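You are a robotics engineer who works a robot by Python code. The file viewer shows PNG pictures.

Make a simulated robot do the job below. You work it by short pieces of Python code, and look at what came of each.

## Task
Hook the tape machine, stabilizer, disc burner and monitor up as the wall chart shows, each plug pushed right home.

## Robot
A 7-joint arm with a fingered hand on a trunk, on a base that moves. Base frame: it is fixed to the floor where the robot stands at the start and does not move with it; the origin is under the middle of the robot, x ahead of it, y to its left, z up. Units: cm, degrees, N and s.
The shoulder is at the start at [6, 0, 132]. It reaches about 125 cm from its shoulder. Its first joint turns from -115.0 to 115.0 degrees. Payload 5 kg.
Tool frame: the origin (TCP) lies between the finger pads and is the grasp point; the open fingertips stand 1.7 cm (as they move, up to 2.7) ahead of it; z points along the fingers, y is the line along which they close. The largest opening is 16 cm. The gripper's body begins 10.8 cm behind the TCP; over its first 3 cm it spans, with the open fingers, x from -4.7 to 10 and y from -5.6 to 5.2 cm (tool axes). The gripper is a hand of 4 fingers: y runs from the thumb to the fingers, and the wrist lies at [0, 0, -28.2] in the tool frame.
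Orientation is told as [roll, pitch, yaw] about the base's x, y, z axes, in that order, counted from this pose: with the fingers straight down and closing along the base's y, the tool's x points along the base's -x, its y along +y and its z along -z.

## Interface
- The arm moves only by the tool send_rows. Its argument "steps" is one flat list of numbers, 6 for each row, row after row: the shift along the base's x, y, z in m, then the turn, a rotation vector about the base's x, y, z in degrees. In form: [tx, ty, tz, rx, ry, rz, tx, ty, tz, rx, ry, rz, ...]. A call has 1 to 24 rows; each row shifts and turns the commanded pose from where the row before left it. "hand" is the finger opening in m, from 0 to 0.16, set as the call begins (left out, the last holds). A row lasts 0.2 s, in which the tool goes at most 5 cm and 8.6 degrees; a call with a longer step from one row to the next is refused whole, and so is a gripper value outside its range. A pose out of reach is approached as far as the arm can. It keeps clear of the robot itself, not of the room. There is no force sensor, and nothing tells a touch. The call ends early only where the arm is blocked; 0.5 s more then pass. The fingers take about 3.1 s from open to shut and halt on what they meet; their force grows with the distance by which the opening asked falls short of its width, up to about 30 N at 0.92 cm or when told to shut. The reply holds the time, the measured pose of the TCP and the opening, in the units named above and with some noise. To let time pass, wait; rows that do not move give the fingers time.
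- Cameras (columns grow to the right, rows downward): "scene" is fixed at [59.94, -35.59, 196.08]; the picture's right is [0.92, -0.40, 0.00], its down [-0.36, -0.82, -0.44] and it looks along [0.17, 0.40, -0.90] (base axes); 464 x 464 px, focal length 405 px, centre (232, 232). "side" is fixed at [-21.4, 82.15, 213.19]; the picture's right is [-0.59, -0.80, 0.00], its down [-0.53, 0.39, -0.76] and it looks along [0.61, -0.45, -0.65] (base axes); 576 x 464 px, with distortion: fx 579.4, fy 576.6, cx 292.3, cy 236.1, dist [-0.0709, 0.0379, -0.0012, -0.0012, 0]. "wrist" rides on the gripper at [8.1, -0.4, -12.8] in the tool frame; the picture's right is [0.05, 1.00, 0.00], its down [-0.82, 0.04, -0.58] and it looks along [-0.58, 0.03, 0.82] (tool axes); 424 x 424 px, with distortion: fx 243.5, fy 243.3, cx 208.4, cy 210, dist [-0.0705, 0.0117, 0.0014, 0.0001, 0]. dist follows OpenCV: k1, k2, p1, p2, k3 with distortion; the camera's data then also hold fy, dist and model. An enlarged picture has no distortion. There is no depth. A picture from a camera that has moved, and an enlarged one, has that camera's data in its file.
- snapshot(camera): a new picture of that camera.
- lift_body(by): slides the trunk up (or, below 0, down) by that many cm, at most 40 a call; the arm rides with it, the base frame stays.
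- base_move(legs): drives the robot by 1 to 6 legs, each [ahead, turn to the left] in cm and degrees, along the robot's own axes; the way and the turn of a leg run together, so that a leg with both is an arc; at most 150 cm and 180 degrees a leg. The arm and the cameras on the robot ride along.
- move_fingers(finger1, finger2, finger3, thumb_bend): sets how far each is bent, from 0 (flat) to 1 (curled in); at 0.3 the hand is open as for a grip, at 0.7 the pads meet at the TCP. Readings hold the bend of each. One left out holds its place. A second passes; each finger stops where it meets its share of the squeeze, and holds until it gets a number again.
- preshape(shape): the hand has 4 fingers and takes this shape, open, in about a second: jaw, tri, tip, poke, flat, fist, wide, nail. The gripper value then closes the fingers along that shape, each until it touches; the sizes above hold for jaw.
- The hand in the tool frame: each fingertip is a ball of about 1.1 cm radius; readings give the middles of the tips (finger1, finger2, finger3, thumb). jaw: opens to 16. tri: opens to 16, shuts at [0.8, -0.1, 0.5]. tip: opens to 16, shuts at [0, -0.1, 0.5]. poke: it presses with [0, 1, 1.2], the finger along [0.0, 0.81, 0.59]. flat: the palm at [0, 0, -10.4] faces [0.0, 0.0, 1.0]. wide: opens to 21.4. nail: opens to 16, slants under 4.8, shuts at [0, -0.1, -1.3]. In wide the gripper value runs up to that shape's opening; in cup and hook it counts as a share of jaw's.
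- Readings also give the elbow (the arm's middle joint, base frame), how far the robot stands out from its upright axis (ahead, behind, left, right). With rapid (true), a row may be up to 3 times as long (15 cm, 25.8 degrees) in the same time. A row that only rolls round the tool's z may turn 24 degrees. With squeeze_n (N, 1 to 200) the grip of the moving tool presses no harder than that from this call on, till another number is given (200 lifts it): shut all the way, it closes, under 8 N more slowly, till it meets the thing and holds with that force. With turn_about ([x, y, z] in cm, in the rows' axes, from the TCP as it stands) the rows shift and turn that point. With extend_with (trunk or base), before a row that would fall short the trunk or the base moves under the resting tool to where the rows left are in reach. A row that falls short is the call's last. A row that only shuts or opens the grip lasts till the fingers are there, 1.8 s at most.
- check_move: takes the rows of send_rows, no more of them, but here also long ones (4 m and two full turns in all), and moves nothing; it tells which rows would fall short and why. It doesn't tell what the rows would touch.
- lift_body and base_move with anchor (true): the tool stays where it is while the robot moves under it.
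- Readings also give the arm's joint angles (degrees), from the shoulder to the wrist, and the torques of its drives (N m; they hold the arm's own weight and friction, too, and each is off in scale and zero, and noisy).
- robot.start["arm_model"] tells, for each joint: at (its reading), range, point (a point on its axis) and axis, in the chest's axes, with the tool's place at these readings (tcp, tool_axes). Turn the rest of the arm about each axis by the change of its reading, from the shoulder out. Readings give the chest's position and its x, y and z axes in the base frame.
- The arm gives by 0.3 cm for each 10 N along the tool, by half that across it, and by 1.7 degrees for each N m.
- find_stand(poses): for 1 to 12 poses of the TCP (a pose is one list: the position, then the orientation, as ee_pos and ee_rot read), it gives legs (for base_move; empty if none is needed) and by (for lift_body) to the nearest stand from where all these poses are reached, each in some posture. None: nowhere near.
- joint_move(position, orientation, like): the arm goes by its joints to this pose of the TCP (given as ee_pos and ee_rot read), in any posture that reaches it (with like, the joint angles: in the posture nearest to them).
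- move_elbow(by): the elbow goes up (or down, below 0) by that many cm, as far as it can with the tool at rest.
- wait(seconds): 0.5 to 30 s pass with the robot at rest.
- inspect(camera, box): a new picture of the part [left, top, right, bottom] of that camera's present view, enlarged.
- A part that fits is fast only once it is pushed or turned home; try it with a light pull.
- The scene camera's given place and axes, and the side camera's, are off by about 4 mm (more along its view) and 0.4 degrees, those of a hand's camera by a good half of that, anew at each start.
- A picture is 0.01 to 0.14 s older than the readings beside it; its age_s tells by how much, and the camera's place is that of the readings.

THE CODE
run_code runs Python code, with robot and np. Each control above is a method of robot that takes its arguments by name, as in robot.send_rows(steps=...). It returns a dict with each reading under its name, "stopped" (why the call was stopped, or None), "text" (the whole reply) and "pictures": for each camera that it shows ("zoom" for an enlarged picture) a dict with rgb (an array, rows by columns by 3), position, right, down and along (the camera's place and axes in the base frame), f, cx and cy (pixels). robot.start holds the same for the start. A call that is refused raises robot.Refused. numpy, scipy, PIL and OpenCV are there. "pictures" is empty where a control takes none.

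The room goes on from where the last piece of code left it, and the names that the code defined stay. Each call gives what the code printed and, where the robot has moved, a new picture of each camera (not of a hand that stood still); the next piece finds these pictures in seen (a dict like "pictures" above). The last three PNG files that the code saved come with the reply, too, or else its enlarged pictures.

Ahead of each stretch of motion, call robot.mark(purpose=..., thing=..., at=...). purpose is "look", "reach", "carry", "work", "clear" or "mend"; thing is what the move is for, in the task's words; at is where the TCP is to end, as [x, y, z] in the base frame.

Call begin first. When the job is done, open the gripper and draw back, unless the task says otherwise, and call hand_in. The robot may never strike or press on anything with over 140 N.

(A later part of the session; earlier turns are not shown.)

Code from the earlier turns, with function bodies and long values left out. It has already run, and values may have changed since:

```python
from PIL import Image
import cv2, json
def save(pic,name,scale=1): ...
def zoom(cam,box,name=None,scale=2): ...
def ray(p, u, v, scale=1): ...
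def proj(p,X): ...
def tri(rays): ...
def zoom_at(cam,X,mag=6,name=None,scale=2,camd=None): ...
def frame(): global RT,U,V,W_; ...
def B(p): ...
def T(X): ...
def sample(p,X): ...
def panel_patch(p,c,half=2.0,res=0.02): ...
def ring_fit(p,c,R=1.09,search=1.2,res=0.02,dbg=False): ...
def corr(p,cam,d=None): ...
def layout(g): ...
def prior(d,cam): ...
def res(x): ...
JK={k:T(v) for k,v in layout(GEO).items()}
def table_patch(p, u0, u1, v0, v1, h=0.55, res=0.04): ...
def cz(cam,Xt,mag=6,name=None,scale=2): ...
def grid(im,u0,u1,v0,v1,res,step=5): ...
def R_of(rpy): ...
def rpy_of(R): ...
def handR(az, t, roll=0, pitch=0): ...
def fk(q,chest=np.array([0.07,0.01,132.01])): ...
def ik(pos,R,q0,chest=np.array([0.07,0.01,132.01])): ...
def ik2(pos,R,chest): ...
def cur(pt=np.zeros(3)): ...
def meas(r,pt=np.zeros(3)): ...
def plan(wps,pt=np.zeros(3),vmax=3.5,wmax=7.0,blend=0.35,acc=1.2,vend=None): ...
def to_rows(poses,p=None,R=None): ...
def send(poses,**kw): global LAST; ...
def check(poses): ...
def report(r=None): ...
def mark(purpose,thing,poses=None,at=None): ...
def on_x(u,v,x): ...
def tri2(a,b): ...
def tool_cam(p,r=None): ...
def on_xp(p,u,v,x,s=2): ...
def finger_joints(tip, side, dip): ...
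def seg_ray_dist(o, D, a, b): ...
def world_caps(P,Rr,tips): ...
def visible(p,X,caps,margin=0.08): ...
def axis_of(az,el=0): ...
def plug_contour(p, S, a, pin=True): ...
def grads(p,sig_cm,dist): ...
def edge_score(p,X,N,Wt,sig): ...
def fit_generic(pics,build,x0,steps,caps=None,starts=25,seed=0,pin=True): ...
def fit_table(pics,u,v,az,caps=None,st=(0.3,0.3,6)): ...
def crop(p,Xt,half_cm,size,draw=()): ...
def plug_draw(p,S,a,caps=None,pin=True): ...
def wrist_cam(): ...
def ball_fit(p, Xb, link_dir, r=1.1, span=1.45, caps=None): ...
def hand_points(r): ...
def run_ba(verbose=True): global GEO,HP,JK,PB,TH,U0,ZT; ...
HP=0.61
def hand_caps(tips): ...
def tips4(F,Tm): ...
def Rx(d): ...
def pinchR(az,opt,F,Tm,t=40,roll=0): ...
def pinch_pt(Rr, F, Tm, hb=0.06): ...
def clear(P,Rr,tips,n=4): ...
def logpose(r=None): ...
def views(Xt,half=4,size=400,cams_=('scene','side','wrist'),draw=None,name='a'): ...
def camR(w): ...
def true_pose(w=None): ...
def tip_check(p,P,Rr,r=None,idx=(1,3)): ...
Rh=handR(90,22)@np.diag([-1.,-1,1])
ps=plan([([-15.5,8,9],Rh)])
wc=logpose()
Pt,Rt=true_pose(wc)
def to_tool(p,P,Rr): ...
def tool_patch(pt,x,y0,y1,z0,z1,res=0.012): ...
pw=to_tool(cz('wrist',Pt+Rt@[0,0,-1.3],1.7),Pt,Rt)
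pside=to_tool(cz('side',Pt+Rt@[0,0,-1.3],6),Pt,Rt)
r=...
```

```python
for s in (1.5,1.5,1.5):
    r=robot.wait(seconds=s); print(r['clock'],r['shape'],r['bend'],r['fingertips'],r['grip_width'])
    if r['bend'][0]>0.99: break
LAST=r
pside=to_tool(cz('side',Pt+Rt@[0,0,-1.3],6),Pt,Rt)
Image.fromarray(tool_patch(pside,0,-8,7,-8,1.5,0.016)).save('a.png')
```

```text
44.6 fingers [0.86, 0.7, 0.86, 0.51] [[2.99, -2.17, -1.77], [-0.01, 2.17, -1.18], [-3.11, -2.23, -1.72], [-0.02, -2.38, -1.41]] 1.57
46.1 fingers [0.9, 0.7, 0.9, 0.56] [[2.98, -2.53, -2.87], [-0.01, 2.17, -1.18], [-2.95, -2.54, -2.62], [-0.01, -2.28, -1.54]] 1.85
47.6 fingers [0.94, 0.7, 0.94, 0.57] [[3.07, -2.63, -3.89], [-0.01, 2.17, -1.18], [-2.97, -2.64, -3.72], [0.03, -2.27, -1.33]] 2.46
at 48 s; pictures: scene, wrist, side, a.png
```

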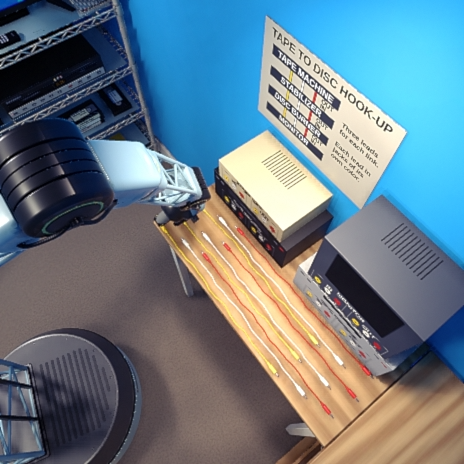

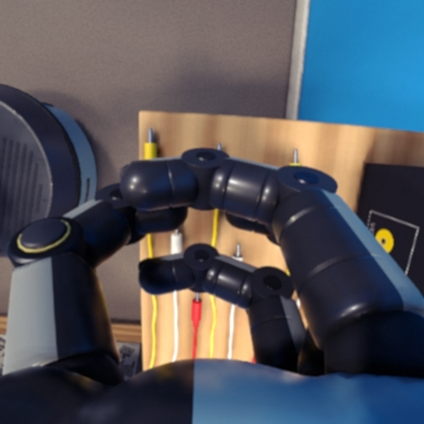

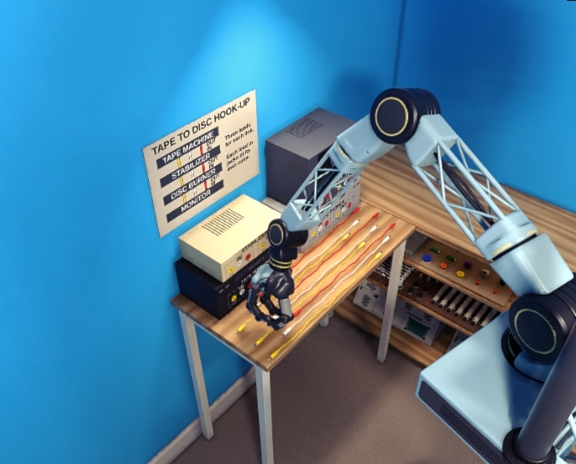

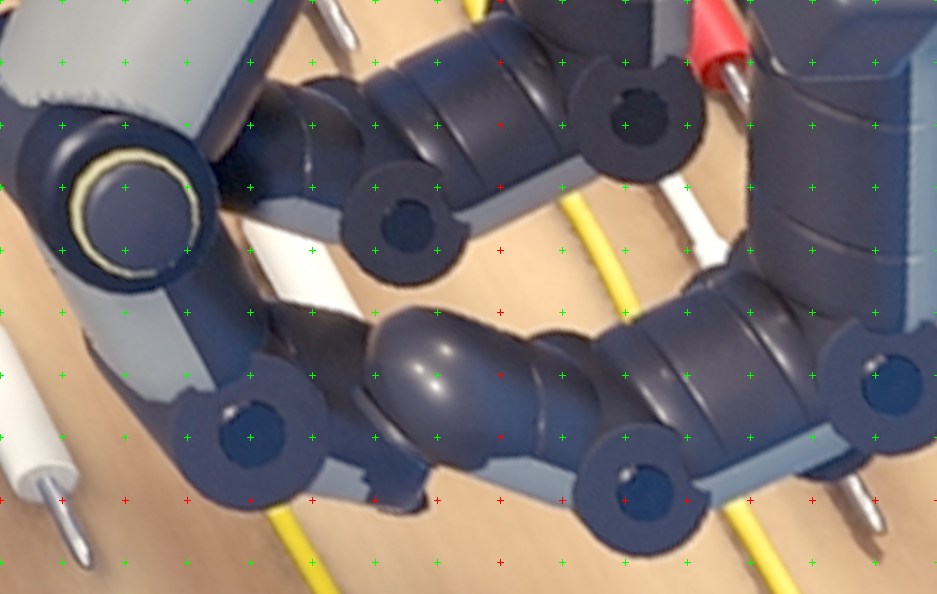

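```python
Fc=np.array([1.35,-1.25]); Tc=np.array([-1.6,-1.4]); Fo=np.array([2.1,-1.2]); To=np.array([-2.3,-1.38])
Rg=pinchR(78,'B',Fc,Tc,t=30); Q=pinch_pt(Rg,Fc,Tc)
ps=plan([([-11,8,6.5],Rg)],Q,vmax=1.2,acc=0.6); print(len(ps))
mark('mend','left plug of the inner yellow lead',ps)
r=send(ps[:-2]); print(r['clock'],r['shape'],r['bend'],r['fingertips'],r['grip_width'])
r=send(ps[-2:],hand=0.017); print(r['clock'],r['shape'],r['bend'],r['fingertips'],r['grip_width'])
r=robot.move_fingers(finger1=1.0,finger3=1.0); print(r['clock'],r['shape'],r['bend'],r['fingertips'],r['grip_width'])
r=robot.wait(seconds=1); print(r['clock'],r['shape'],r['bend'],r['fingertips'],r['grip_width']); LAST=r
```

```text
6
48.9 fingers [0.97, 0.7, 0.97, 0.57] [[3.03, -2.72, -4.68], [-0.01, 2.17, -1.18], [-3.03, -2.7, -4.51], [0.03, -2.27, -1.33]] 2.98
49.8 nail [0.2, 0.71, 0.1, 0.91] [[2.89, 10.34, 0.13], [0.05, 1.78, -1.1], [-2.9, 11.46, -0.67], [0.03, -1.97, -1.74]] 1.47
50.9 fingers [0.25, 0.71, 0.15, 0.56] [[3.04, 9.84, 0.28], [-0.04, 1.85, -1.23], [-2.97, 10.98, -0.26], [0.0, -1.97, -1.41]] 10.87
51.9 fingers [0.25, 0.71, 0.15, 0.56] [[3.08, 9.69, 0.4], [-0.04, 1.85, -1.23], [-3.0, 10.9, -0.32], [0.0, -1.97, -1.41]] 10.83
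at 52 s; pictures: scene, wrist, side
```

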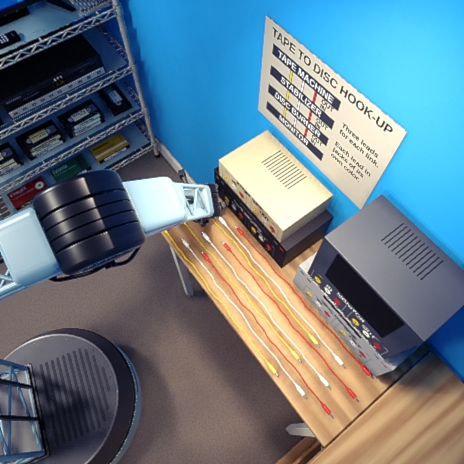

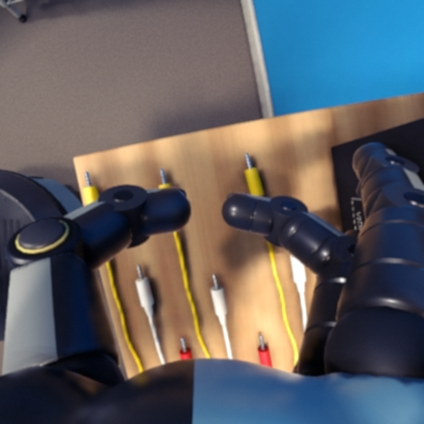

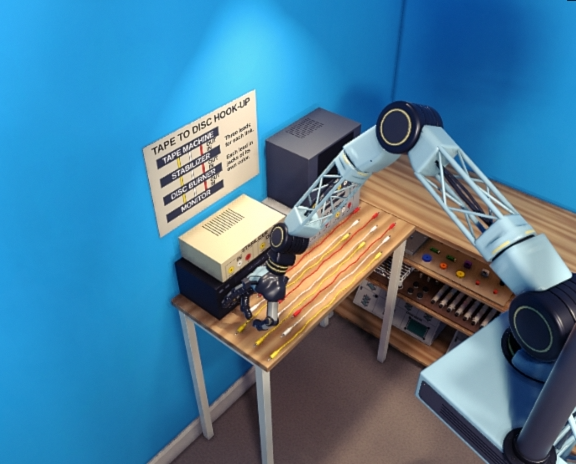

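```python
ps=plan([([-16,8,7.5],Rg)],Q,vmax=2,acc=1.0)
mark('mend','left plug of the inner yellow lead',ps)
r=send(ps); print(r['clock'],r['shape'],r['bend'],r['fingertips'],r['grip_width'])
r=robot.send_rows(steps=[0]*6,hand=0.032,squeeze_n=200); LAST=r; print(r['clock'],r['shape'],r['bend'],r['fingertips'],r['grip_width'])
def check_units(keys=('TIR','TOR','SIY','SOR','BIY','BOR','MIY','MOR'),cam='scene'):
    for k in keys:
        f=ring_fit(cz(cam,JK[k],6),JK[k],search=0.8); print(k,None if f is None else ((f[0]-JK[k])[1:],round(f[2],2)),end='; ')
    print()
check_units(('TOY','TOR','SIY','SOR'))
pv=views(cur()[0]+[0,-1,2],8,600,('side',))
```

```text
53.2 fingers [0.22, 0.71, 0.13, 0.56] [[2.97, 9.99, 0.25], [-0.04, 1.85, -1.23], [-2.96, 11.1, -0.4], [0.0, -1.97, -1.41]] 11.15
54.4 nail [0.01, 0.67, 0.0, 0.52] [[3.02, 12.38, -1.4], [-0.03, 2.6, -1.13], [-3.02, 12.54, -1.53], [-0.08, -2.94, -1.43]] 3.17
TOY (array([-0.,  0.]), np.float64(1.0)); TOR (array([0.01, 0.01]), np.float64(0.98)); SIY (array([ 0., -0.]), np.float64(1.0)); SOR (array([ 0., -0.]), np.float64(1.0));
at 54 s; pictures: scene, wrist, side, a.png
```

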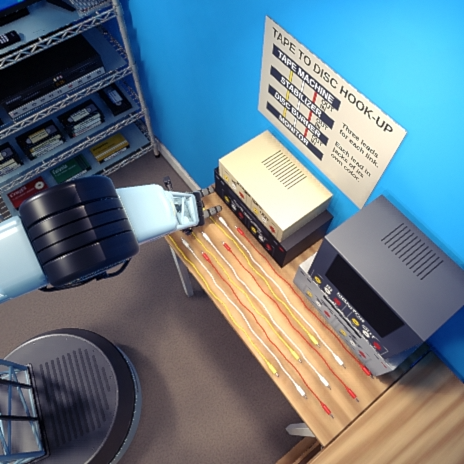

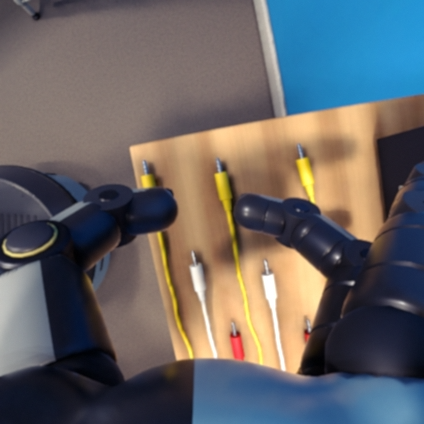

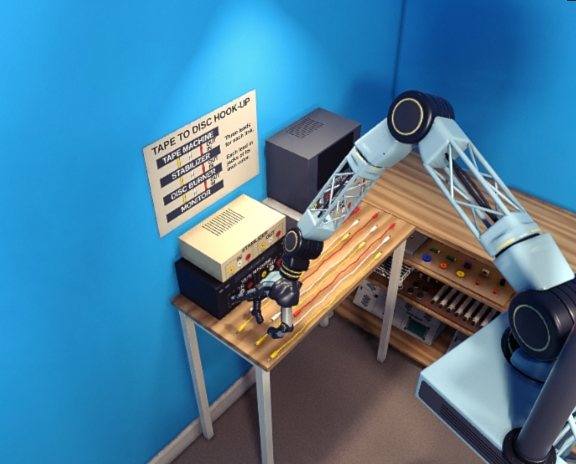

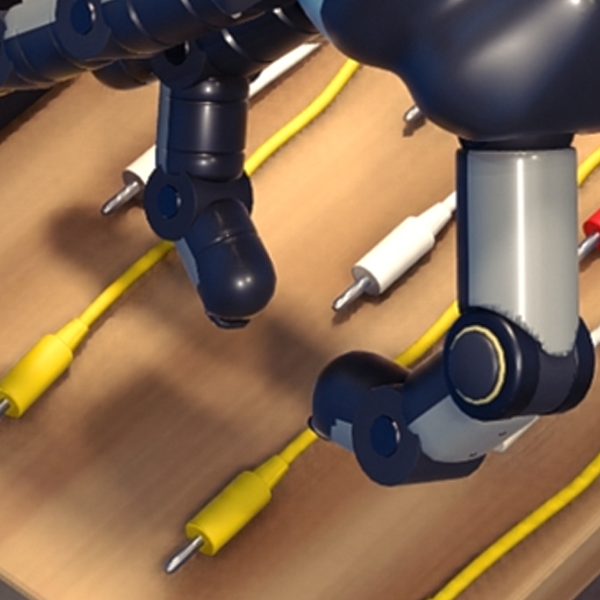

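```python
r=robot.move_fingers(finger1=1.0,finger3=1.0); print(r['clock'],r['shape'],r['bend'],r['fingertips'],r['grip_width'])
for s in (3,1.5,1.5,1.5,1.5,1.5,1.5):
    r=robot.wait(seconds=s); print(r['clock'],r['shape'],r['bend'],r['fingertips'],r['grip_width'])
    if min(r['bend'][0],r['bend'][2])>0.99: break
r=robot.move_fingers(thumb_bend=0.655); print(r['clock'],r['shape'],r['bend'],r['fingertips'],r['grip_width'])
r=robot.wait(seconds=0.8); print(r['clock'],r['shape'],r['bend'],r['fingertips'],r['grip_width'])
LAST=r; wc=logpose(); Pt,Rt=true_pose(wc)
pside=to_tool(cz('side',Pt+Rt@[0,0,-1.3],6),Pt,Rt); print(pside['position']/np.linalg.norm(pside['position']))
Image.fromarray(tool_patch(pside,0,-8,7,-8,1.5,0.016)).save('a.png')
```

```text
55.7 fingers [0.35, 0.67, 0.36, 0.52] [[2.96, 7.67, 1.3], [-0.03, 2.6, -1.13], [-3.02, 7.68, 1.24], [-0.08, -2.94, -1.43]] 9.83
58.7 fingers [0.82, 0.67, 0.83, 0.45] [[3.01, -1.83, -0.89], [-0.03, 2.6, -1.13], [-3.01, -1.89, -1.31], [-0.08, -2.94, -1.43]] 1.76
60.2 fingers [0.92, 0.67, 0.93, 0.54] [[3.0, -2.65, -3.25], [-0.03, 2.6, -1.13], [-2.98, -2.64, -3.6], [-0.08, -2.94, -1.43]] 2.06
61.7 fingers [1.0, 0.67, 1.0, 0.54] [[2.92, -2.46, -5.32], [-0.03, 2.6, -1.13], [-2.99, -2.55, -5.17], [-0.08, -2.94, -1.43]] 3.44
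62.7 fingers [1.0, 0.67, 1.0, 0.66] [[2.92, -2.46, -5.32], [-0.03, 2.6, -1.13], [-2.99, -2.55, -5.17], [-0.02, -1.18, -0.76]] 4.13
63.5 fingers [1.0, 0.67, 1.0, 0.66] [[2.92, -2.46, -5.32], [-0.03, 2.6, -1.13], [-2.99, -2.55, -5.17], [0.04, -1.31, -0.52]] 4.25
cam in cmd frame [  8.24  -0.53 -12.6 ] in meas frame [  8.09  -0.38 -12.73]
[ 0.67 -0.56 -0.48]
at 64 s; pictures: scene, wrist, side, a.png
```

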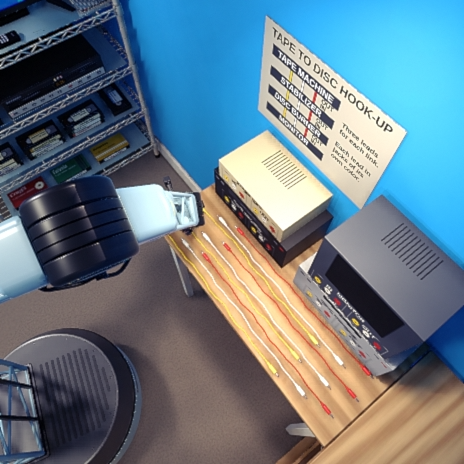

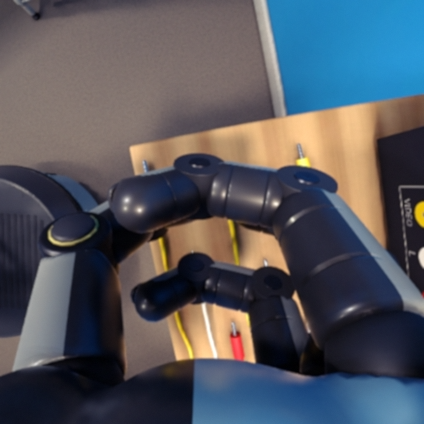

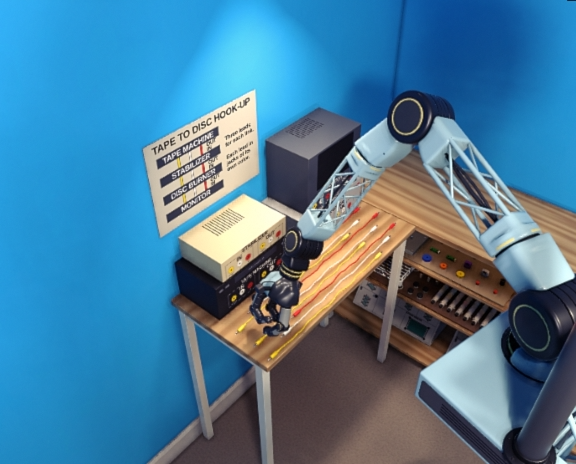

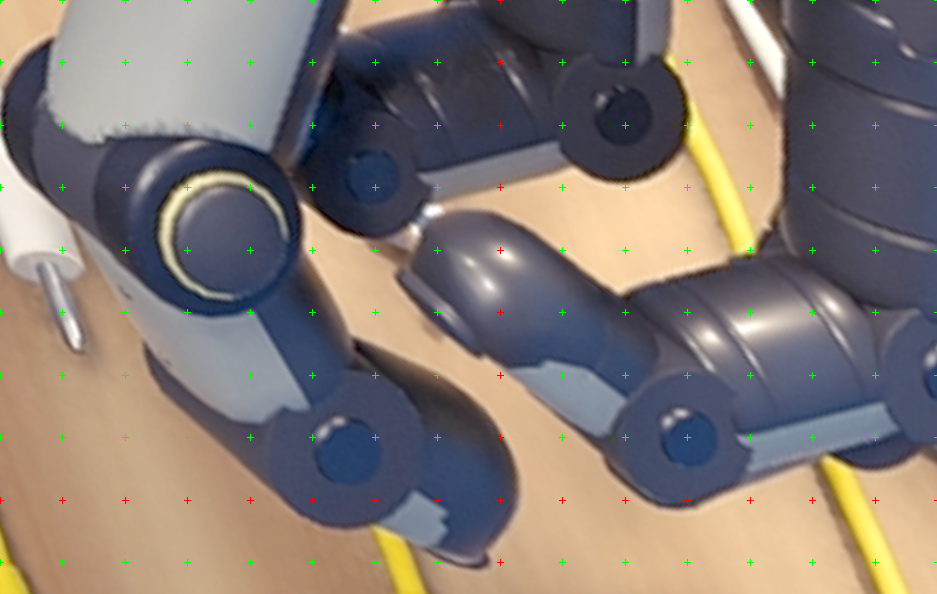

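```python
DIPS=[54,34,54,34]
def hand_caps(tips):
    caps=[]
    for i,(side,rr,rt) in enumerate([(1,1.15,1.1),(1,1.15,1.1),(1,1.15,1.1),(-1,1.35,1.3)]):
        tp=np.array(tips[i],float); tp[0]=[3,0,-3,0][i]
        J=finger_joints(tp,side,DIPS[i])
        caps+=[(J[0],J[1],rr+0.15,'p%d'%i),(J[1],J[2],rr+0.05,'m%d'%i),(J[2],J[3],rt,'d%d'%i)]
    for x in (-2.4,2.4):
        for y in (-2.9,2.7): caps.append((np.array([x,y,-13.3]),np.array([x*0.8,y*0.8,-15.]),2.6,'body'))
    caps+=[(np.array([0,0,-15.]),np.array([0,0,-23.]),4.3,'wrist'),(np.array([0,0,-28.1]),np.array([0,0,-28.2]),6.5,'wrist2'),(np.array([4,-0.4,-14.]),np.array([8.4,-0.4,-13.]),1.9,'cam'),(np.array([-5,0,-12.8]),np.array([-5,0,-15.]),1.4,'box')]
    return caps
def clear(P,Rr,tips,n=3):
    out=[]
    for a,b,r,nm in hand_caps(tips):
        A=P+Rr@a; Bq=P+Rr@b
        out.append((nm,float(min(A[2],Bq[2])-r),float(-max(A[0],Bq[0])-r)))
    return 'table',[(o[0],round(o[1],2)) for o in sorted(out,key=lambda o:o[1])[:n]],'panel',[(o[0],round(o[2],2)) for o in sorted(out,key=lambda o:o[2])[:n]]
print(np.array(finger_joints([0,2.6,-1.13],1,34)))
Fc=np.array([2.6,-1.13]); Tc=np.array([-0.4,-0.7]); Fo=Fc; To=np.array([-1.25,-0.58])
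def pinch_pt(Rr,F,Tm,hb=0.04):
    F=np.r_[0,F]; Tm=np.r_[0,Tm]; d=Rr@(Tm-F); dh=d.copy(); dh[2]=0; dh/=np.linalg.norm(dh)
    hF=1.1+hb-0.58; lat=np.sqrt(1.6**2-hF**2)
    return F+Rr.T@(lat*dh-np.array([0,0,hF]))
p=cz('side',[-7,10,0.5],6); x,s=fit_table([p],-7.19,10.38,96.7,caps=world_caps(Pt,Rt,LAST['fingertips'])); print(x,s)
S=np.array([x[0],x[1],0.58]); a=axis_of(x[2]); nrt=np.array([a[1],-a[0],0])
for az in (72,65,60):
    Rg=pinchR(az,'B',Fc,Tc,t=37); Q=pinch_pt(Rg,Fc,Tc)
    Fw=S-2.35*a+1.7*nrt; Fw[2]=1.16; P=Fw-Rg@np.r_[0,Fc]; Tw=P+Rg@np.r_[0,To]
    print(az,Fw,'thumb',Tw,'along/lateral',(Tw-S)@a,(Tw-S)@nrt,clear(P,Rg,tips4(Fo,To),4))
```

```text
[[  0.     3.5  -11.2 ]
 [  0.     6.89  -6.07]
 [  0.     4.91  -2.36]
 [  0.     2.6   -1.13]]
[-7.09 10.37 94.3 ] 32.16348079853846
72 [-5.22  8.16  1.16] thumb [-8.91  9.36  1.41] along/lateral -0.8779471556454902 -1.8913394871703058 ('table', [('d1', 0.06), ('d3', 0.11), ('m1', 0.51), ('m2', 0.72)], 'panel', [('p1', -0.18), ('m1', -0.08), ('wrist2', 1.27), ('body', 1.87)])
65 [-5.22  8.16  1.16] thumb [-8.74  9.8   1.41] along/lateral -0.45124542907684456 -1.6851720736292437 ('table', [('d1', 0.06), ('d3', 0.11), ('m1', 0.51), ('m2', 0.72)], 'panel', [('p1', 0.34), ('m1', 0.44), ('d1', 2.07), ('p0', 2.15)])
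60 [-5.22  8.16  1.16] thumb [-8.58 10.1   1.41] along/lateral -0.16343357706309783 -1.5068031069533745 ('table', [('d1', 0.06), ('d3', 0.11), ('m1', 0.51), ('m2', 0.72)], 'panel', [('p1', 0.75), ('m1', 0.85), ('d1', 2.22), ('p0', 2.22)])
at 64 s; pictures: 243_zoom.png
```

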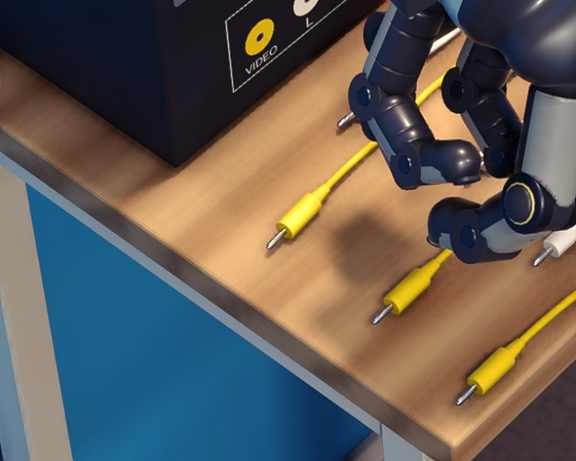

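```python
Rg=pinchR(62,'B',Fc,Tc,t=37); Q=pinch_pt(Rg,Fc,Tc); Fp=np.r_[0,Fc]
Fw=S-2.6*a+1.85*nrt; Fw[2]=1.25
ps=plan([(Fw+[-1.2,-0.3,3.2],Rg),(Fw,Rg)],Fp,vmax=2.2,acc=0.6)
print([clear(p,R_,tips4(Fo,[-2.4,-0.44]))[3][0][1] for p,R_ in ps])
mark('mend','left plug of the inner yellow lead',ps)
r=robot.move_fingers(thumb_bend=0.59)
r=send(ps); report(); wc=logpose(); Pt,Rt=true_pose(wc); print('by camera',[Pt+Rt@r['fingertips'][i] for i in (1,3)],'cmd',[cur(np.array(r['fingertips'][i]))[0] for i in (1,3)])
pv=views(S-1.5*a,4,600,('scene','side'))
```

```text
[8.15, 7.32, 6.08, 4.46, 2.79, 1.45, 0.9, 0.57, 0.41]
t 66.6 TCP [-7.28  9.76  0.81] err [-0.    0.15 -0.02] rot err [ 0.18 -0.07  0.03] bend [1.0, 0.67, 1.0, 0.6] tips [[2.92, -2.46, -5.32], [-0.03, 2.6, -1.13], [-2.99, -2.55, -5.17], [-0.01, -2.37, -0.52]] 
 q [11.3, 78.2, 30.5, 81.7, 18.8, 28.4, -7.5] tq [0.52, -46.0, 10.46, -6.35, 0.49, 0.61, -0.04] elbow [-37. -20.  58.] chest [-0.02, 0.05, 131.79]
cam in cmd frame [  8.15  -0.57 -12.73] in meas frame [  8.1   -0.52 -12.81]
by camera [array([-5.15,  8.06,  1.24]), array([-9.58, 10.36,  1.64])] cmd [array([-5.06,  7.9 ,  1.23]), array([-9.49, 10.2 ,  1.64])]
at 67 s; pictures: scene, wrist, side, a.png
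```

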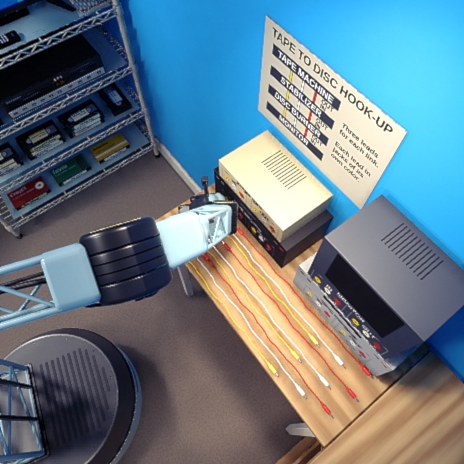

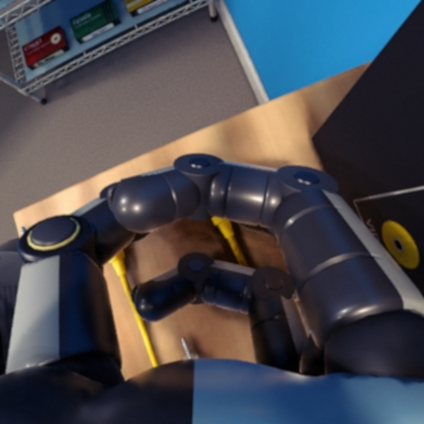

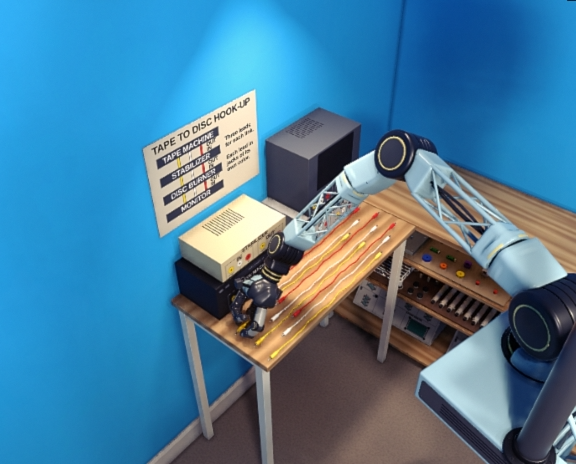

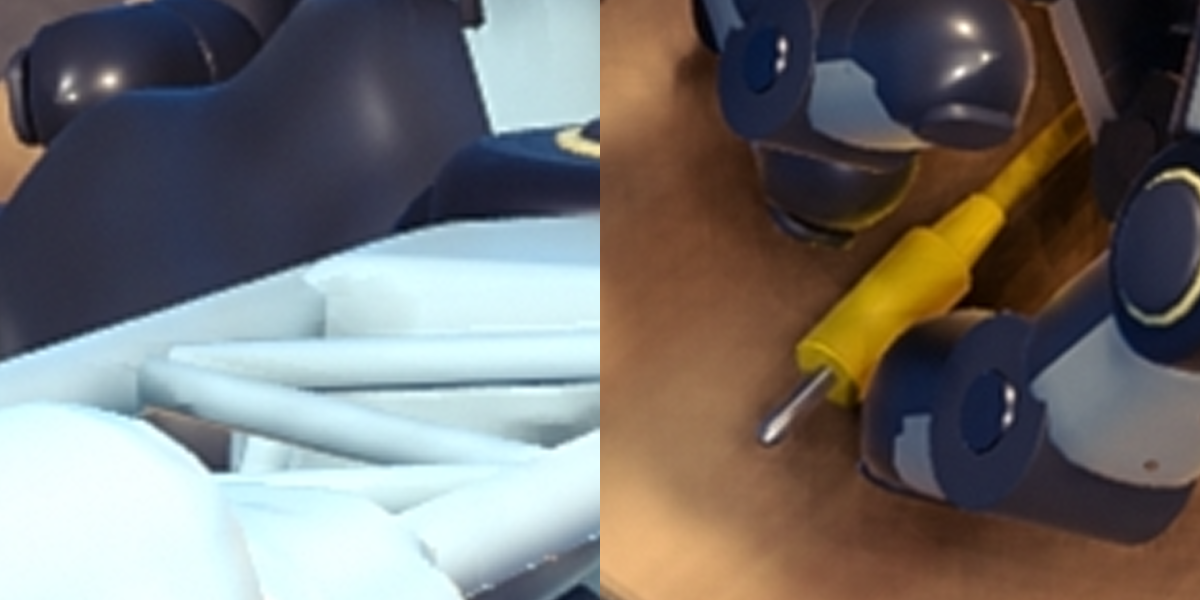

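```python
ps=plan([(Fw+[-1.9,0.2,-0.05],Rg)],Fp,vmax=0.6,acc=0.4)
mark('mend','left plug of the inner yellow lead',ps)
r=send(ps); report(); wc=logpose(); Pt,Rt=true_pose(wc); print('by camera',[Pt+Rt@r['fingertips'][i] for i in (1,3)])
p=cz('side',[-7.5,9.5,0.5],6); caps=world_caps(Pt,Rt,LAST['fingertips'])
x,s=fit_table([p],-7.3,10.3,68,caps=caps,st=(.6,.5,14)); print(x,s)
Image.fromarray(crop(p,[-7.5,9.5,0.8],4,600,[(plug_draw(p,np.array([x[0],x[1],HP]),axis_of(x[2]),caps),(0,255,0))])).save('a.png')
```

```text
t 67.9 TCP [-9.12  9.86  0.62] err [ 0.06  0.04 -0.16] rot err [ 0.18 -0.07  0.03] bend [1.0, 0.67, 1.0, 0.6] tips [[2.92, -2.46, -5.32], [-0.03, 2.6, -1.13], [-2.99, -2.55, -5.17], [0.02, -2.43, -0.63]] 
 q [12.6, 77.5, 31.2, 85.4, 18.9, 25.8, -8.5] tq [0.38, -44.52, 10.58, -6.08, 0.33, 0.64, 0.03] elbow [-38. -22.  59.] chest [-0.03, 0.03, 131.79]
cam in cmd frame [  8.01  -0.57 -12.82] in meas frame [  8.1   -0.63 -12.95]
by camera [array([-7.15,  8.09,  1.17]), array([-11.63,  10.38,   1.69])]
[-8.73 10.39 96.8 ] 31.517893505136605
at 68 s; pictures: scene, wrist, side, a.png
```

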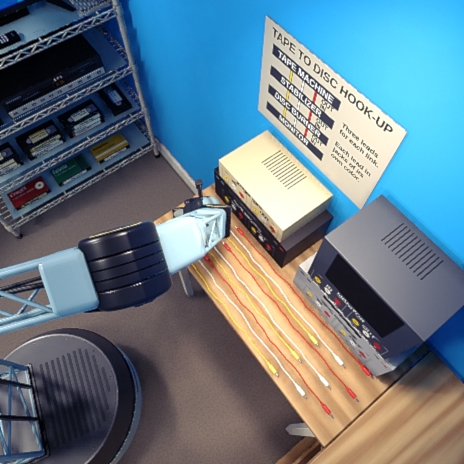

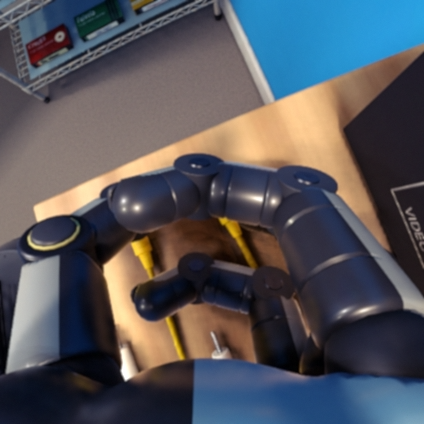

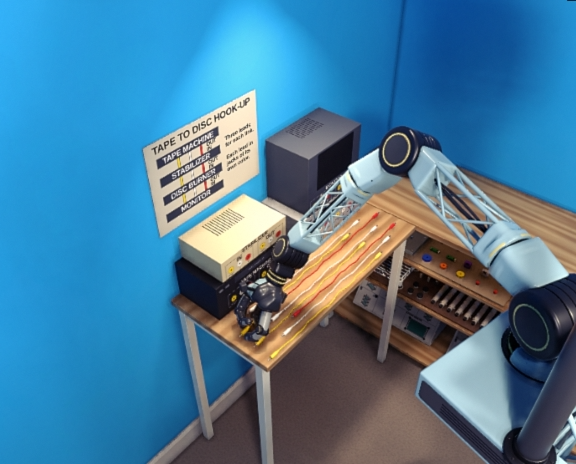

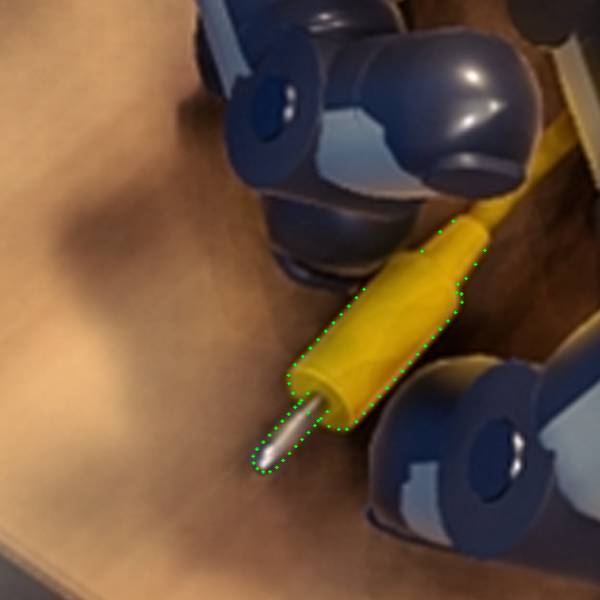

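```python
S=np.array([x[0],x[1],0.58]); a=axis_of(x[2]); nrt=np.array([a[1],-a[0],0])
Rg=pinchR(95.5,'B',Fc,Tc,t=37); Q=pinch_pt(Rg,Fc,Tc)
Fw=S-1.9*a+1.55*nrt; Fw[2]=1.14
P=Fw-Rg@Fp; print(clear(P,Rg,tips4(Fo,To),4))
ps=plan([(Fw,Rg)],Fp,vmax=1.5,acc=0.6,wmax=7)
mark('mend','left plug of the inner yellow lead',ps)
r=send(ps,squeeze_n=15); report()
r=robot.move_fingers(thumb_bend=0.76); LAST=r; report()
r=robot.wait(seconds=0.5); LAST=r; report()
wc=logpose(); Pt,Rt=true_pose(wc); print('by camera',[Pt+Rt@r['fingertips'][i] for i in (1,3)])
p=cz('side',[-8.5,9.5,0.5],6); caps=world_caps(Pt,Rt,LAST['fingertips'])
x,s=fit_table([p],S[0],S[1],95,caps=caps,st=(.3,.3,8)); print(x,s)
Image.fromarray(crop(p,[-8.5,9.5,0.8],3.5,600,[(plug_draw(p,np.array([x[0],x[1],HP]),axis_of(x[2]),caps),(0,255,0))])).save('a.png')
```

```text
('table', [('d1', 0.04), ('d3', 0.09), ('m1', 0.49), ('m2', 0.7)], 'panel', [('wrist2', -3.71), ('wrist', -0.23), ('p1', 0.3), ('m1', 0.4)])
STOPPED stopped in row 7: the arm was blocked; the commanded pose is now the measured one clock: 70.1
ee_pos: [74.24, 27.58, 80.89]
ee_rot: [-12.5, 37.1, -75.9]
grip_width: 4.11
shape: fingers
bend: [1.0, 0.67, 1.0, 0.6]
fingertips: [[2.92, -2.46, -5.32], [-0.03, 2.6, -1.13], [-2.99, -2.55, -5.17], [0.01, -2.35, -0.51]]
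joint angles: [6.3, 81.6, 28.1, 67.8, 6.3, 53.7, -19.4]
joint torques: [0.21, -48.02, 9.26, -8.23, 0.8, 0.92, 0.02]
elbow: [55.95, -3.65, 135.46]
joints allow a turn about the tool's z of: [220.0, -180.0]
trunk travel left (down, up): [-67.4, 31.6]
robot x, y, heading: [0.05, 0.01, 0.2]
stands out: [90.2, 31.0, 35.0, 35.0]
chest position: [-0.05, 0.02, 131.79]
chest axes: [[1.0, 0.0001, 0.0], [-0.0001, 1.0, 0.0], [0.0, 0.0, 1.0]]
stopped in row 7: the arm was blocked; the commanded pose is now the measured one
t 70.1 TCP [-10.02   9.07   0.79] err [0. 0. 0.] rot err [0. 0. 0.] bend [1.0, 0.67, 1.0, 0.6] tips [[2.92, -2.46, -5.32], [-0.03, 2.6, -1.13], [-2.99, -2.55, -5.17], [0.01, -2.35, -0.51]] 
 q [6.3, 81.6, 28.1, 67.8, 6.3, 53.7, -19.4] tq [0.21, -48.02, 9.26, -8.23, 0.8, 0.92, 0.02] elbow [-35. -17.  55.] chest [-0.05, 0.02, 131.79]
t 71.4 TCP [-10.02   9.06   0.84] err [-0.   -0.01  0.05] rot err [0. 0. 0.] bend [1.0, 0.65, 1.0, 0.74] tips [[2.92, -2.46, -5.32], [0.02, 2.94, -1.07], [-2.99, -2.55, -5.17], [0.06, 0.29, -1.25]] 
 q [6.3, 81.6, 28.1, 67.9, 6.3, 53.7, -19.3] tq [1.09, -47.58, 9.2, -8.57, 0.62, 0.33, -0.1] elbow [-35. -17.  55.] chest [-0.05, 0.03, 131.79]
t 72.2 TCP [-9.99  8.82  0.77] err [ 0.02 -0.24 -0.02] rot err [ 0.2  -0.08  0.14] bend [1.0, 0.63, 1.0, 0.79] tips [[2.92, -2.46, -5.32], [-0.02, 3.3, -1.02], [-2.99, -2.55, -5.17], [-0.03, 0.62, -1.36]] 
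 q [6.4, 81.5, 28.1, 68.0, 6.3, 53.6, -19.4] tq [0.86, -46.4, 8.34, -8.68, 0.6, 0.21, -0.04] elbow [-35. -17.  55.] chest [-0.06, 0.02, 131.79]
cam in cmd frame [  8.04  -0.47 -12.85] in meas frame [  8.29  -0.44 -12.7 ]
by camera [array([-6.6 ,  8.82,  1.02]), array([-9.14,  8.25,  1.74])]
[ -8.14  10.43 100.76] 20.67515463346405
at 72 s; pictures: scene, wrist, side, a.png
```

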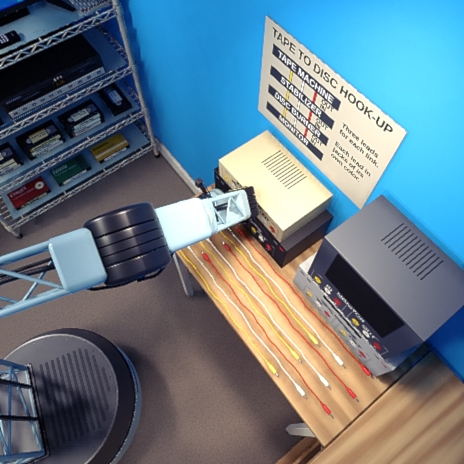

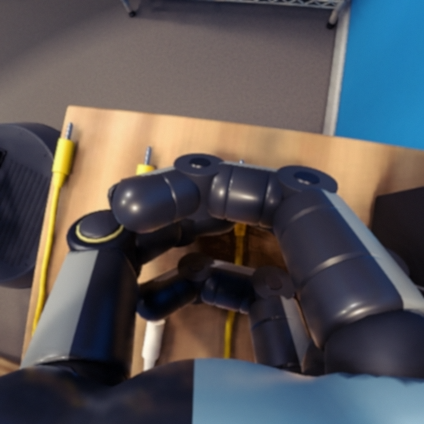

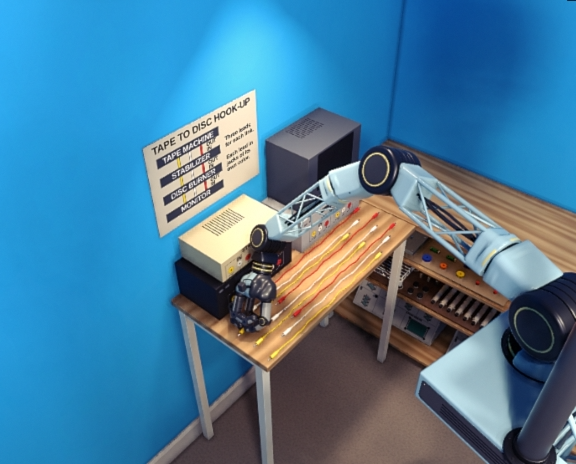

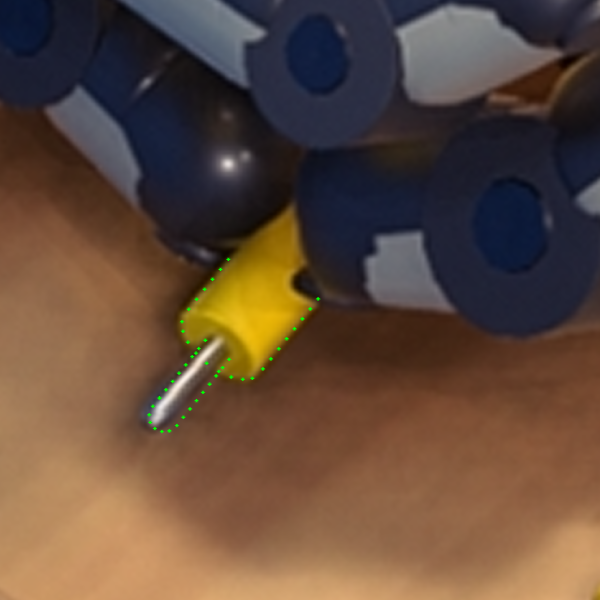

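```python
check_units(('SOR','TOR','MIY','BIY'),'scene'); check_units(('SIY','SIW','TIY','SOR'),'side')
pw=cz('wrist',[-8,8.5,0.6],2.5)
def fit_held(pics,S0,az,el=0,caps=None,st=(.2,.2,.2,5,5),pin=True):
    return fit_generic(pics,lambda x:(x[:3],axis_of(x[3],x[4])),np.r_[S0,az,el],st,caps,pin=pin)
x,s=fit_held([p,pw],[-8.14,10.4,0.6],100,0,caps); print(x,s)
Image.fromarray(np.hstack([crop(q,[-8,9,0.8],3.5,600,[(plug_draw(q,x[:3],axis_of(x[3],x[4]),caps),(0,255,0))]) for q in (p,pw)])).save('a.png')
cz('side',[-2,-8,22],4,'b',1)
```

```text
SOR (array([ 0., -0.]), np.float64(1.0)); TOR (array([0.  , 0.01]), np.float64(0.98)); MIY (array([ 0.  , -0.01]), np.float64(1.0)); BIY (array([ 0.  , -0.01]), np.float64(1.0)); 
SIY (array([-0.01, -0.02]), np.float64(1.0)); SIW (array([0.01, 0.01]), np.float64(0.71)); TIY (array([0.04, 0.02]), np.float64(0.49)); SOR None; 
[-8.03 10.39  0.52 97.99  3.86] 22.547567365164955
at 72 s; pictures: a.png, b.png
```

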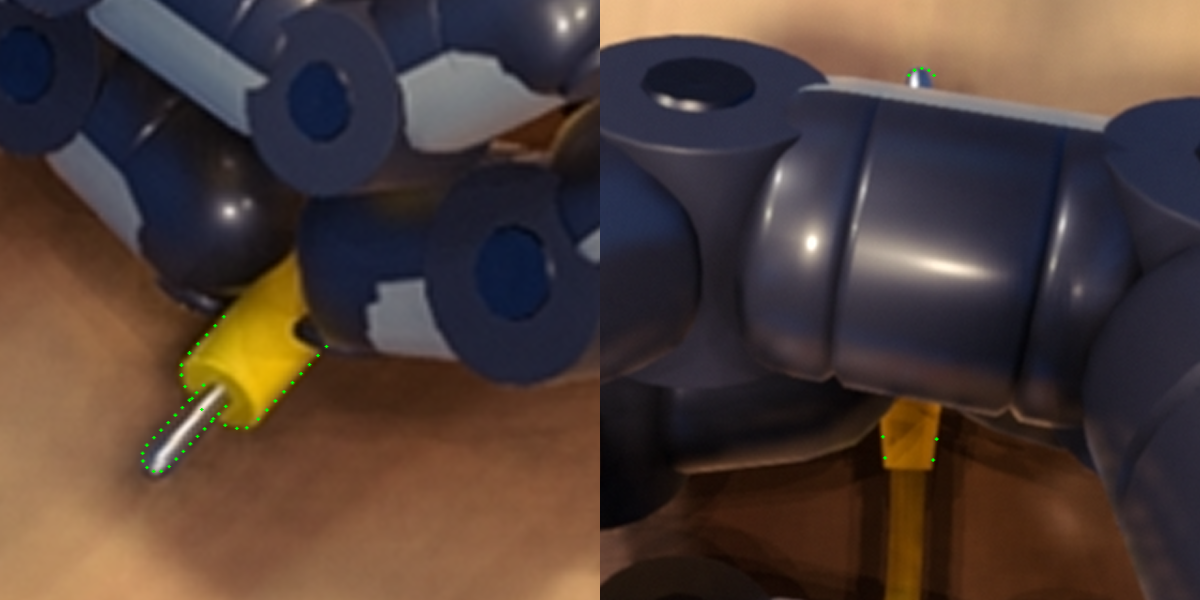

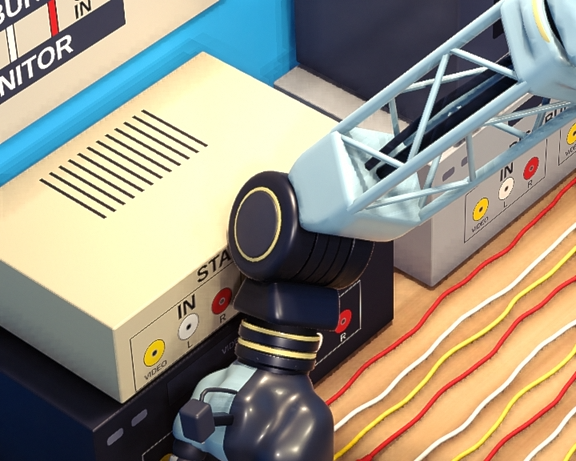

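```python
BOXES={'tape':([0,-22.4,0],[24,11,12.1]),'stab':([0,-19.9,12],[22,8.3,21.3]),'burner':([0,-62,0],[24,-27.5,12.1]),'monitor':([0,-59.3,12],[24,-30.6,36.6])}
def box_dist(X,b): return np.linalg.norm(np.maximum(np.maximum(np.array(b[0])-X,X-np.array(b[1])),0),axis=-1)
def unit_clear(P,Rr,tips):
    best=(1e9,''); s=np.linspace(0,1,7)[:,None]
    for a,b,r,nm in hand_caps(tips):
        X=P+(a*(1-s)+b*s)@Rr.T
        for k,bx in BOXES.items():
            d=float(box_dist(X,bx).min()-r)
            if d<best[0]: best=(round(d,2),nm+'-'+k)
    return best
def table_clear(P,Rr,tips):
    return min((round(float(min((P+Rr@a)[2],(P+Rr@b)[2])-r),2),nm) for a,b,r,nm in hand_caps(tips))
def go(poses,purpose,thing,tips=None,umin=0.15,hmin=-0.15,**kw):
    tips=tips or LAST['fingertips']
    uc=min(unit_clear(p,R_,tips) for p,R_ in poses); tc=min(table_clear(p,R_,tips) for p,R_ in poses)
    print('rows',len(poses),'least clearance',uc,tc)
    if uc[0]<umin or tc[0]<hmin: raise RuntimeError('too close: not sent')
    mark(purpose,thing,poses); r=send(poses,**kw)
    if r['stopped']: raise RuntimeError('stopped')
    return r
print('now',unit_clear(*cur(),LAST['fingertips']),cur(np.array([0,0,-28.2]))[0])
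Fc=np.array([3.1,-1.05]); Tc=np.array([0.15,-1.15])
Rg=pinchR(94,'B',Fc,Tc,t=37); Fw=np.array([-6.3,8.6,1.1]); P=Fw-Rg@np.r_[0,Fc]
print(unit_clear(P,Rg,tips4(Fc,Tc)),[P+Rg@np.r_[0,q] for q in ([2.6,-1.13],[-0.9,-0.65],[-0.45,-0.75],Tc)],P+Rg@[0,0,-28.2])
```

```text
now (-2.41, 'wrist2-stab') [-3.83 -7.51 22.74]
(0.7, 'p1-tape') [array([-6.79,  8.53,  1.18]), array([-10.32,   8.64,   0.92]), array([-9.86,  8.6 ,  0.99]), array([-9.24,  8.39,  1.29])] [-7.81 -7.81 22.9 ]
at 72 s; pictures: none, as the robot has not moved
```

```python
mark('mend','left plug of the inner yellow lead')
r=robot.move_fingers(thumb_bend=0.655); LAST=r; report()
Fo=np.array(r['fingertips'][1][1:]); Fp=np.r_[0,Fo]
Rg=pinchR(96,'B',Fc,Tc,t=37,roll=2)
Fw=cur(Fp)[0]; print(Fw); Fw=np.array([Fw[0]+0.25,8.62,1.15])
ps=plan([(Fw,Rg)],Fp,vmax=1,acc=0.5,wmax=3)
r=go(ps,'mend','left plug of the inner yellow lead',umin=-2.4,hmin=-0.45); report()
wc=logpose(); Pt,Rt=true_pose(wc); print('by camera',[Pt+Rt@r['fingertips'][i] for i in (1,3)],'cmd',[cur(np.array(r['fingertips'][i]))[0] for i in (1,3)])
p=cz('side',[-8.5,9.5,0.5],6); caps=world_caps(Pt,Rt,LAST['fingertips'])
x,s=fit_table([p],-8.4,10.4,97,caps=caps,st=(.3,.3,8)); print(x,s)
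Image.fromarray(crop(p,[-8.5,9.5,0.8],3.5,600,[(plug_draw(p,np.array([x[0],x[1],HP]),axis_of(x[2]),caps),(0,255,0))])).save('a.png')
```

```text
t 73.4 TCP [-10.     8.99   0.77] err [ 0.02 -0.08 -0.02] rot err [ 0.1  -0.08  0.14] bend [1.0, 0.63, 1.0, 0.66] tips [[2.92, -2.46, -5.32], [0.02, 3.25, -1.05], [-2.99, -2.55, -5.17], [-0.05, -1.22, -0.72]] 
 q [6.3, 81.5, 28.1, 67.9, 6.3, 53.6, -19.4] tq [0.56, -46.81, 8.23, -7.66, 0.64, 0.91, 0.01] elbow [-35. -17.  55.] chest [-0.04, 0.03, 131.79]
[-6.62  8.89  1.04]
rows 4 least clearance (-1.95, 'wrist2-stab') (-0.1, 'd3')
t 74.7 TCP [-9.68  8.63  0.82] err [ 0.03 -0.34  0.27] rot err [ 0.    0.03 -0.07] bend [1.0, 0.63, 1.0, 0.68] tips [[2.92, -2.46, -5.32], [0.02, 3.33, -1.08], [-2.99, -2.55, -5.17], [0.0, -0.89, -0.66]] 
 q [9.0, 79.5, 29.6, 74.4, 6.9, 43.8, -21.8] tq [-0.63, -41.01, 8.3, -6.5, 0.29, -0.56, -0.01] elbow [-36. -19.  57.] chest [-0.11, -0.0, 131.81]
cam in cmd frame [  7.99  -0.36 -13.25] in meas frame [  8.1   -0.35 -12.83]
by camera [array([-6.2 ,  8.3 ,  1.48]), array([-10.44,   8.19,   1.43])] cmd [array([-6.28,  8.62,  1.18]), array([-10.52,   8.5 ,   1.13])]
[-8.38 10.43 98.52] 32.2235542442369
at 75 s; pictures: scene, wrist, side, a.png
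```

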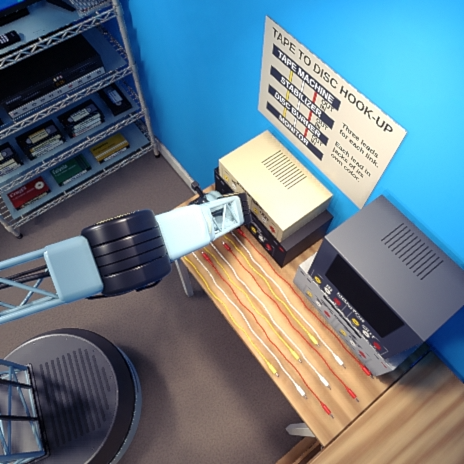

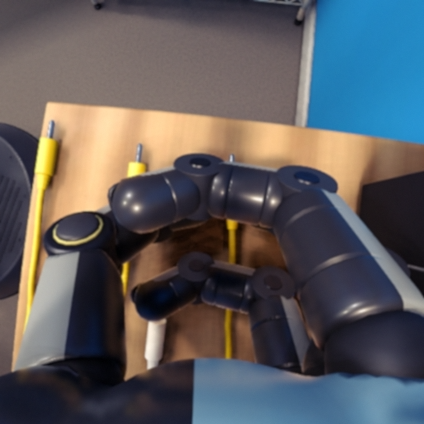

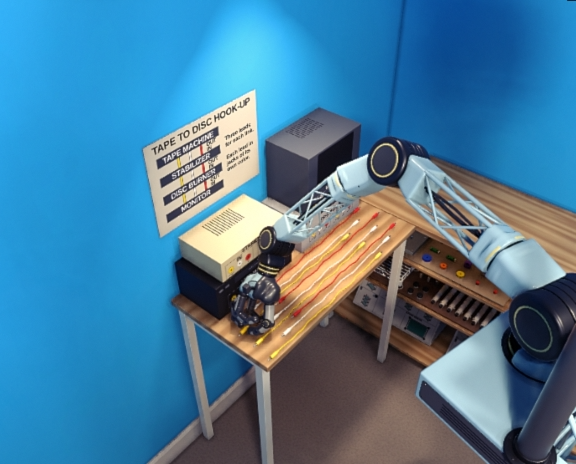

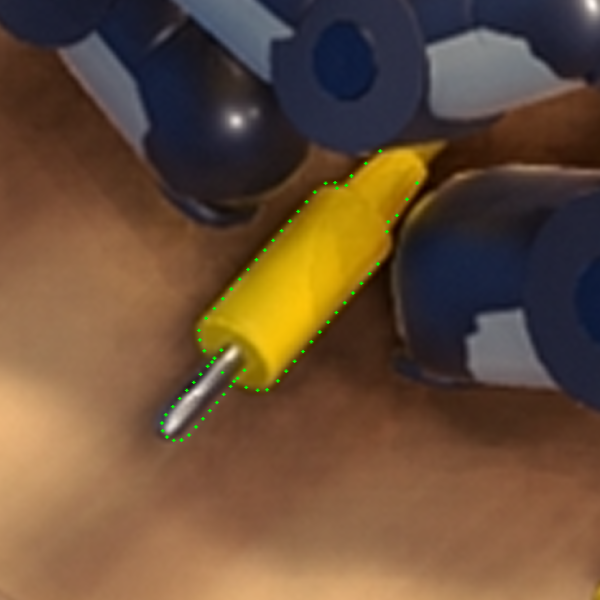

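```python
r=robot.move_fingers(thumb_bend=0.70); LAST=r; report()
Fc=np.array([3.33,-1.08]); Tc=np.array([0.35,-1.27]); Fp=np.r_[0,Fc]
Rg=pinchR(97,'B',Fc,Tc,t=37,roll=0)
S=np.array([x[0],x[1],0.58]); a=axis_of(x[2]); nrt=np.array([a[1],-a[0],0])
Fw=S-1.85*a+1.62*nrt; Fw[2]=1.15
P=Fw-Rg@Fp; print([P+Rg@np.r_[0,q] for q in (Fc,r['fingertips'][3][1:],Tc)])
ps=plan([(Fw,Rg)],Fp,vmax=0.5,acc=0.3,wmax=2)
r=go(ps,'mend','left plug of the inner yellow lead',umin=-0.5,hmin=-0.35,squeeze_n=200); report()
wc=logpose(); Pt,Rt=true_pose(wc); print('by camera',[Pt+Rt@r['fingertips'][i] for i in (1,3)],'cmd',[cur(np.array(r['fingertips'][i]))[0] for i in (1,3)])
r=robot.move_fingers(thumb_bend=0.755); LAST=r; report()
wc=logpose(); Pt,Rt=true_pose(wc); print('by camera',[Pt+Rt@r['fingertips'][i] for i in (1,3)],'cmd',[cur(np.array(r['fingertips'][i]))[0] for i in (1,3)])
p=cz('side',[-8.5,9.5,0.5],6); caps=world_caps(Pt,Rt,LAST['fingertips']); pw=cz('wrist',[-8,8.5,0.6],2.5)
x,s=fit_held([p,pw],[S[0]+0.1,S[1],0.65],97,0,caps); print(x,s)
Image.fromarray(np.hstack([crop(q,[-8,9,0.8],3.5,550,[(plug_draw(q,x[:3],axis_of(x[3],x[4]),caps),(0,255,0))]) for q in (p,pw)])).save('a.png')
```

```text
t 76.0 TCP [-9.56  8.9   0.61] err [ 0.15 -0.07  0.06] rot err [ 0.2   0.04 -0.07] bend [1.0, 0.63, 1.0, 0.71] tips [[2.92, -2.46, -5.32], [0.02, 3.33, -1.08], [-2.99, -2.55, -5.17], [0.01, -0.2, -1.0]] 
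 q [8.9, 79.7, 29.6, 74.3, 7.0, 43.8, -21.9] tq [0.59, -45.21, 8.98, -6.29, 0.36, 0.79, 0.02] elbow [-36. -19.  57.] chest [-0.04, 0.03, 131.8]
[array([-6.51,  8.84,  1.15]), array([-10.03,   8.59,   1.13]), array([-9.47,  8.47,  1.34])]
rows 3 least clearance (0.66, 'p1-tape') (-0.17, 'd3')
t 77.1 TCP [-9.87  9.19  0.35] err [ 0.02 -0.02  0.02] rot err [ 0.29 -0.02 -0.13] bend [1.0, 0.63, 1.0, 0.74] tips [[2.92, -2.46, -5.32], [0.02, 3.33, -1.08], [-2.99, -2.55, -5.17], [0.0, -0.11, -1.26]] 
 q [10.5, 79.4, 30.9, 77.5, 6.8, 39.1, -24.5] tq [1.06, -45.02, 9.52, -7.11, 0.45, 0.08, -0.06] elbow [-37. -20.  57.] chest [-0.06, 0.03, 131.79]
cam in cmd frame [  8.03  -0.43 -12.9 ] in meas frame [  8.1   -0.43 -12.83]
by camera [array([-6.52,  8.76,  1.2 ]), array([-9.94,  8.36,  1.37])] cmd [array([-6.51,  8.85,  1.16]), array([-9.93,  8.44,  1.33])]
t 78.4 TCP [-9.76  9.    0.31] err [ 0.14 -0.2  -0.02] rot err [ 0.19 -0.11 -0.19] bend [1.0, 0.62, 1.0, 0.78] tips [[2.92, -2.46, -5.32], [0.02, 3.46, -1.07], [-2.99, -2.55, -5.17], [0.04, -0.04, -1.4]] 
 q [10.5, 79.5, 31.0, 77.4, 6.8, 39.0, -24.6] tq [0.93, -43.83, 9.15, -5.79, 0.33, 0.83, 0.05] elbow [-37. -20.  57.] chest [-0.04, 0.03, 131.79]
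cam in cmd frame [  7.98  -0.48 -13.07] in meas frame [  8.2   -0.56 -12.94]
by camera [array([-6.38,  8.64,  1.32]), array([-9.85,  8.18,  1.62])] cmd [array([-6.38,  8.87,  1.15]), array([-9.85,  8.39,  1.47])]
[-7.83 10.37  0.52 94.29  3.49] 27.469625932126732
at 78 s; pictures: scene, wrist, side, a.png
```

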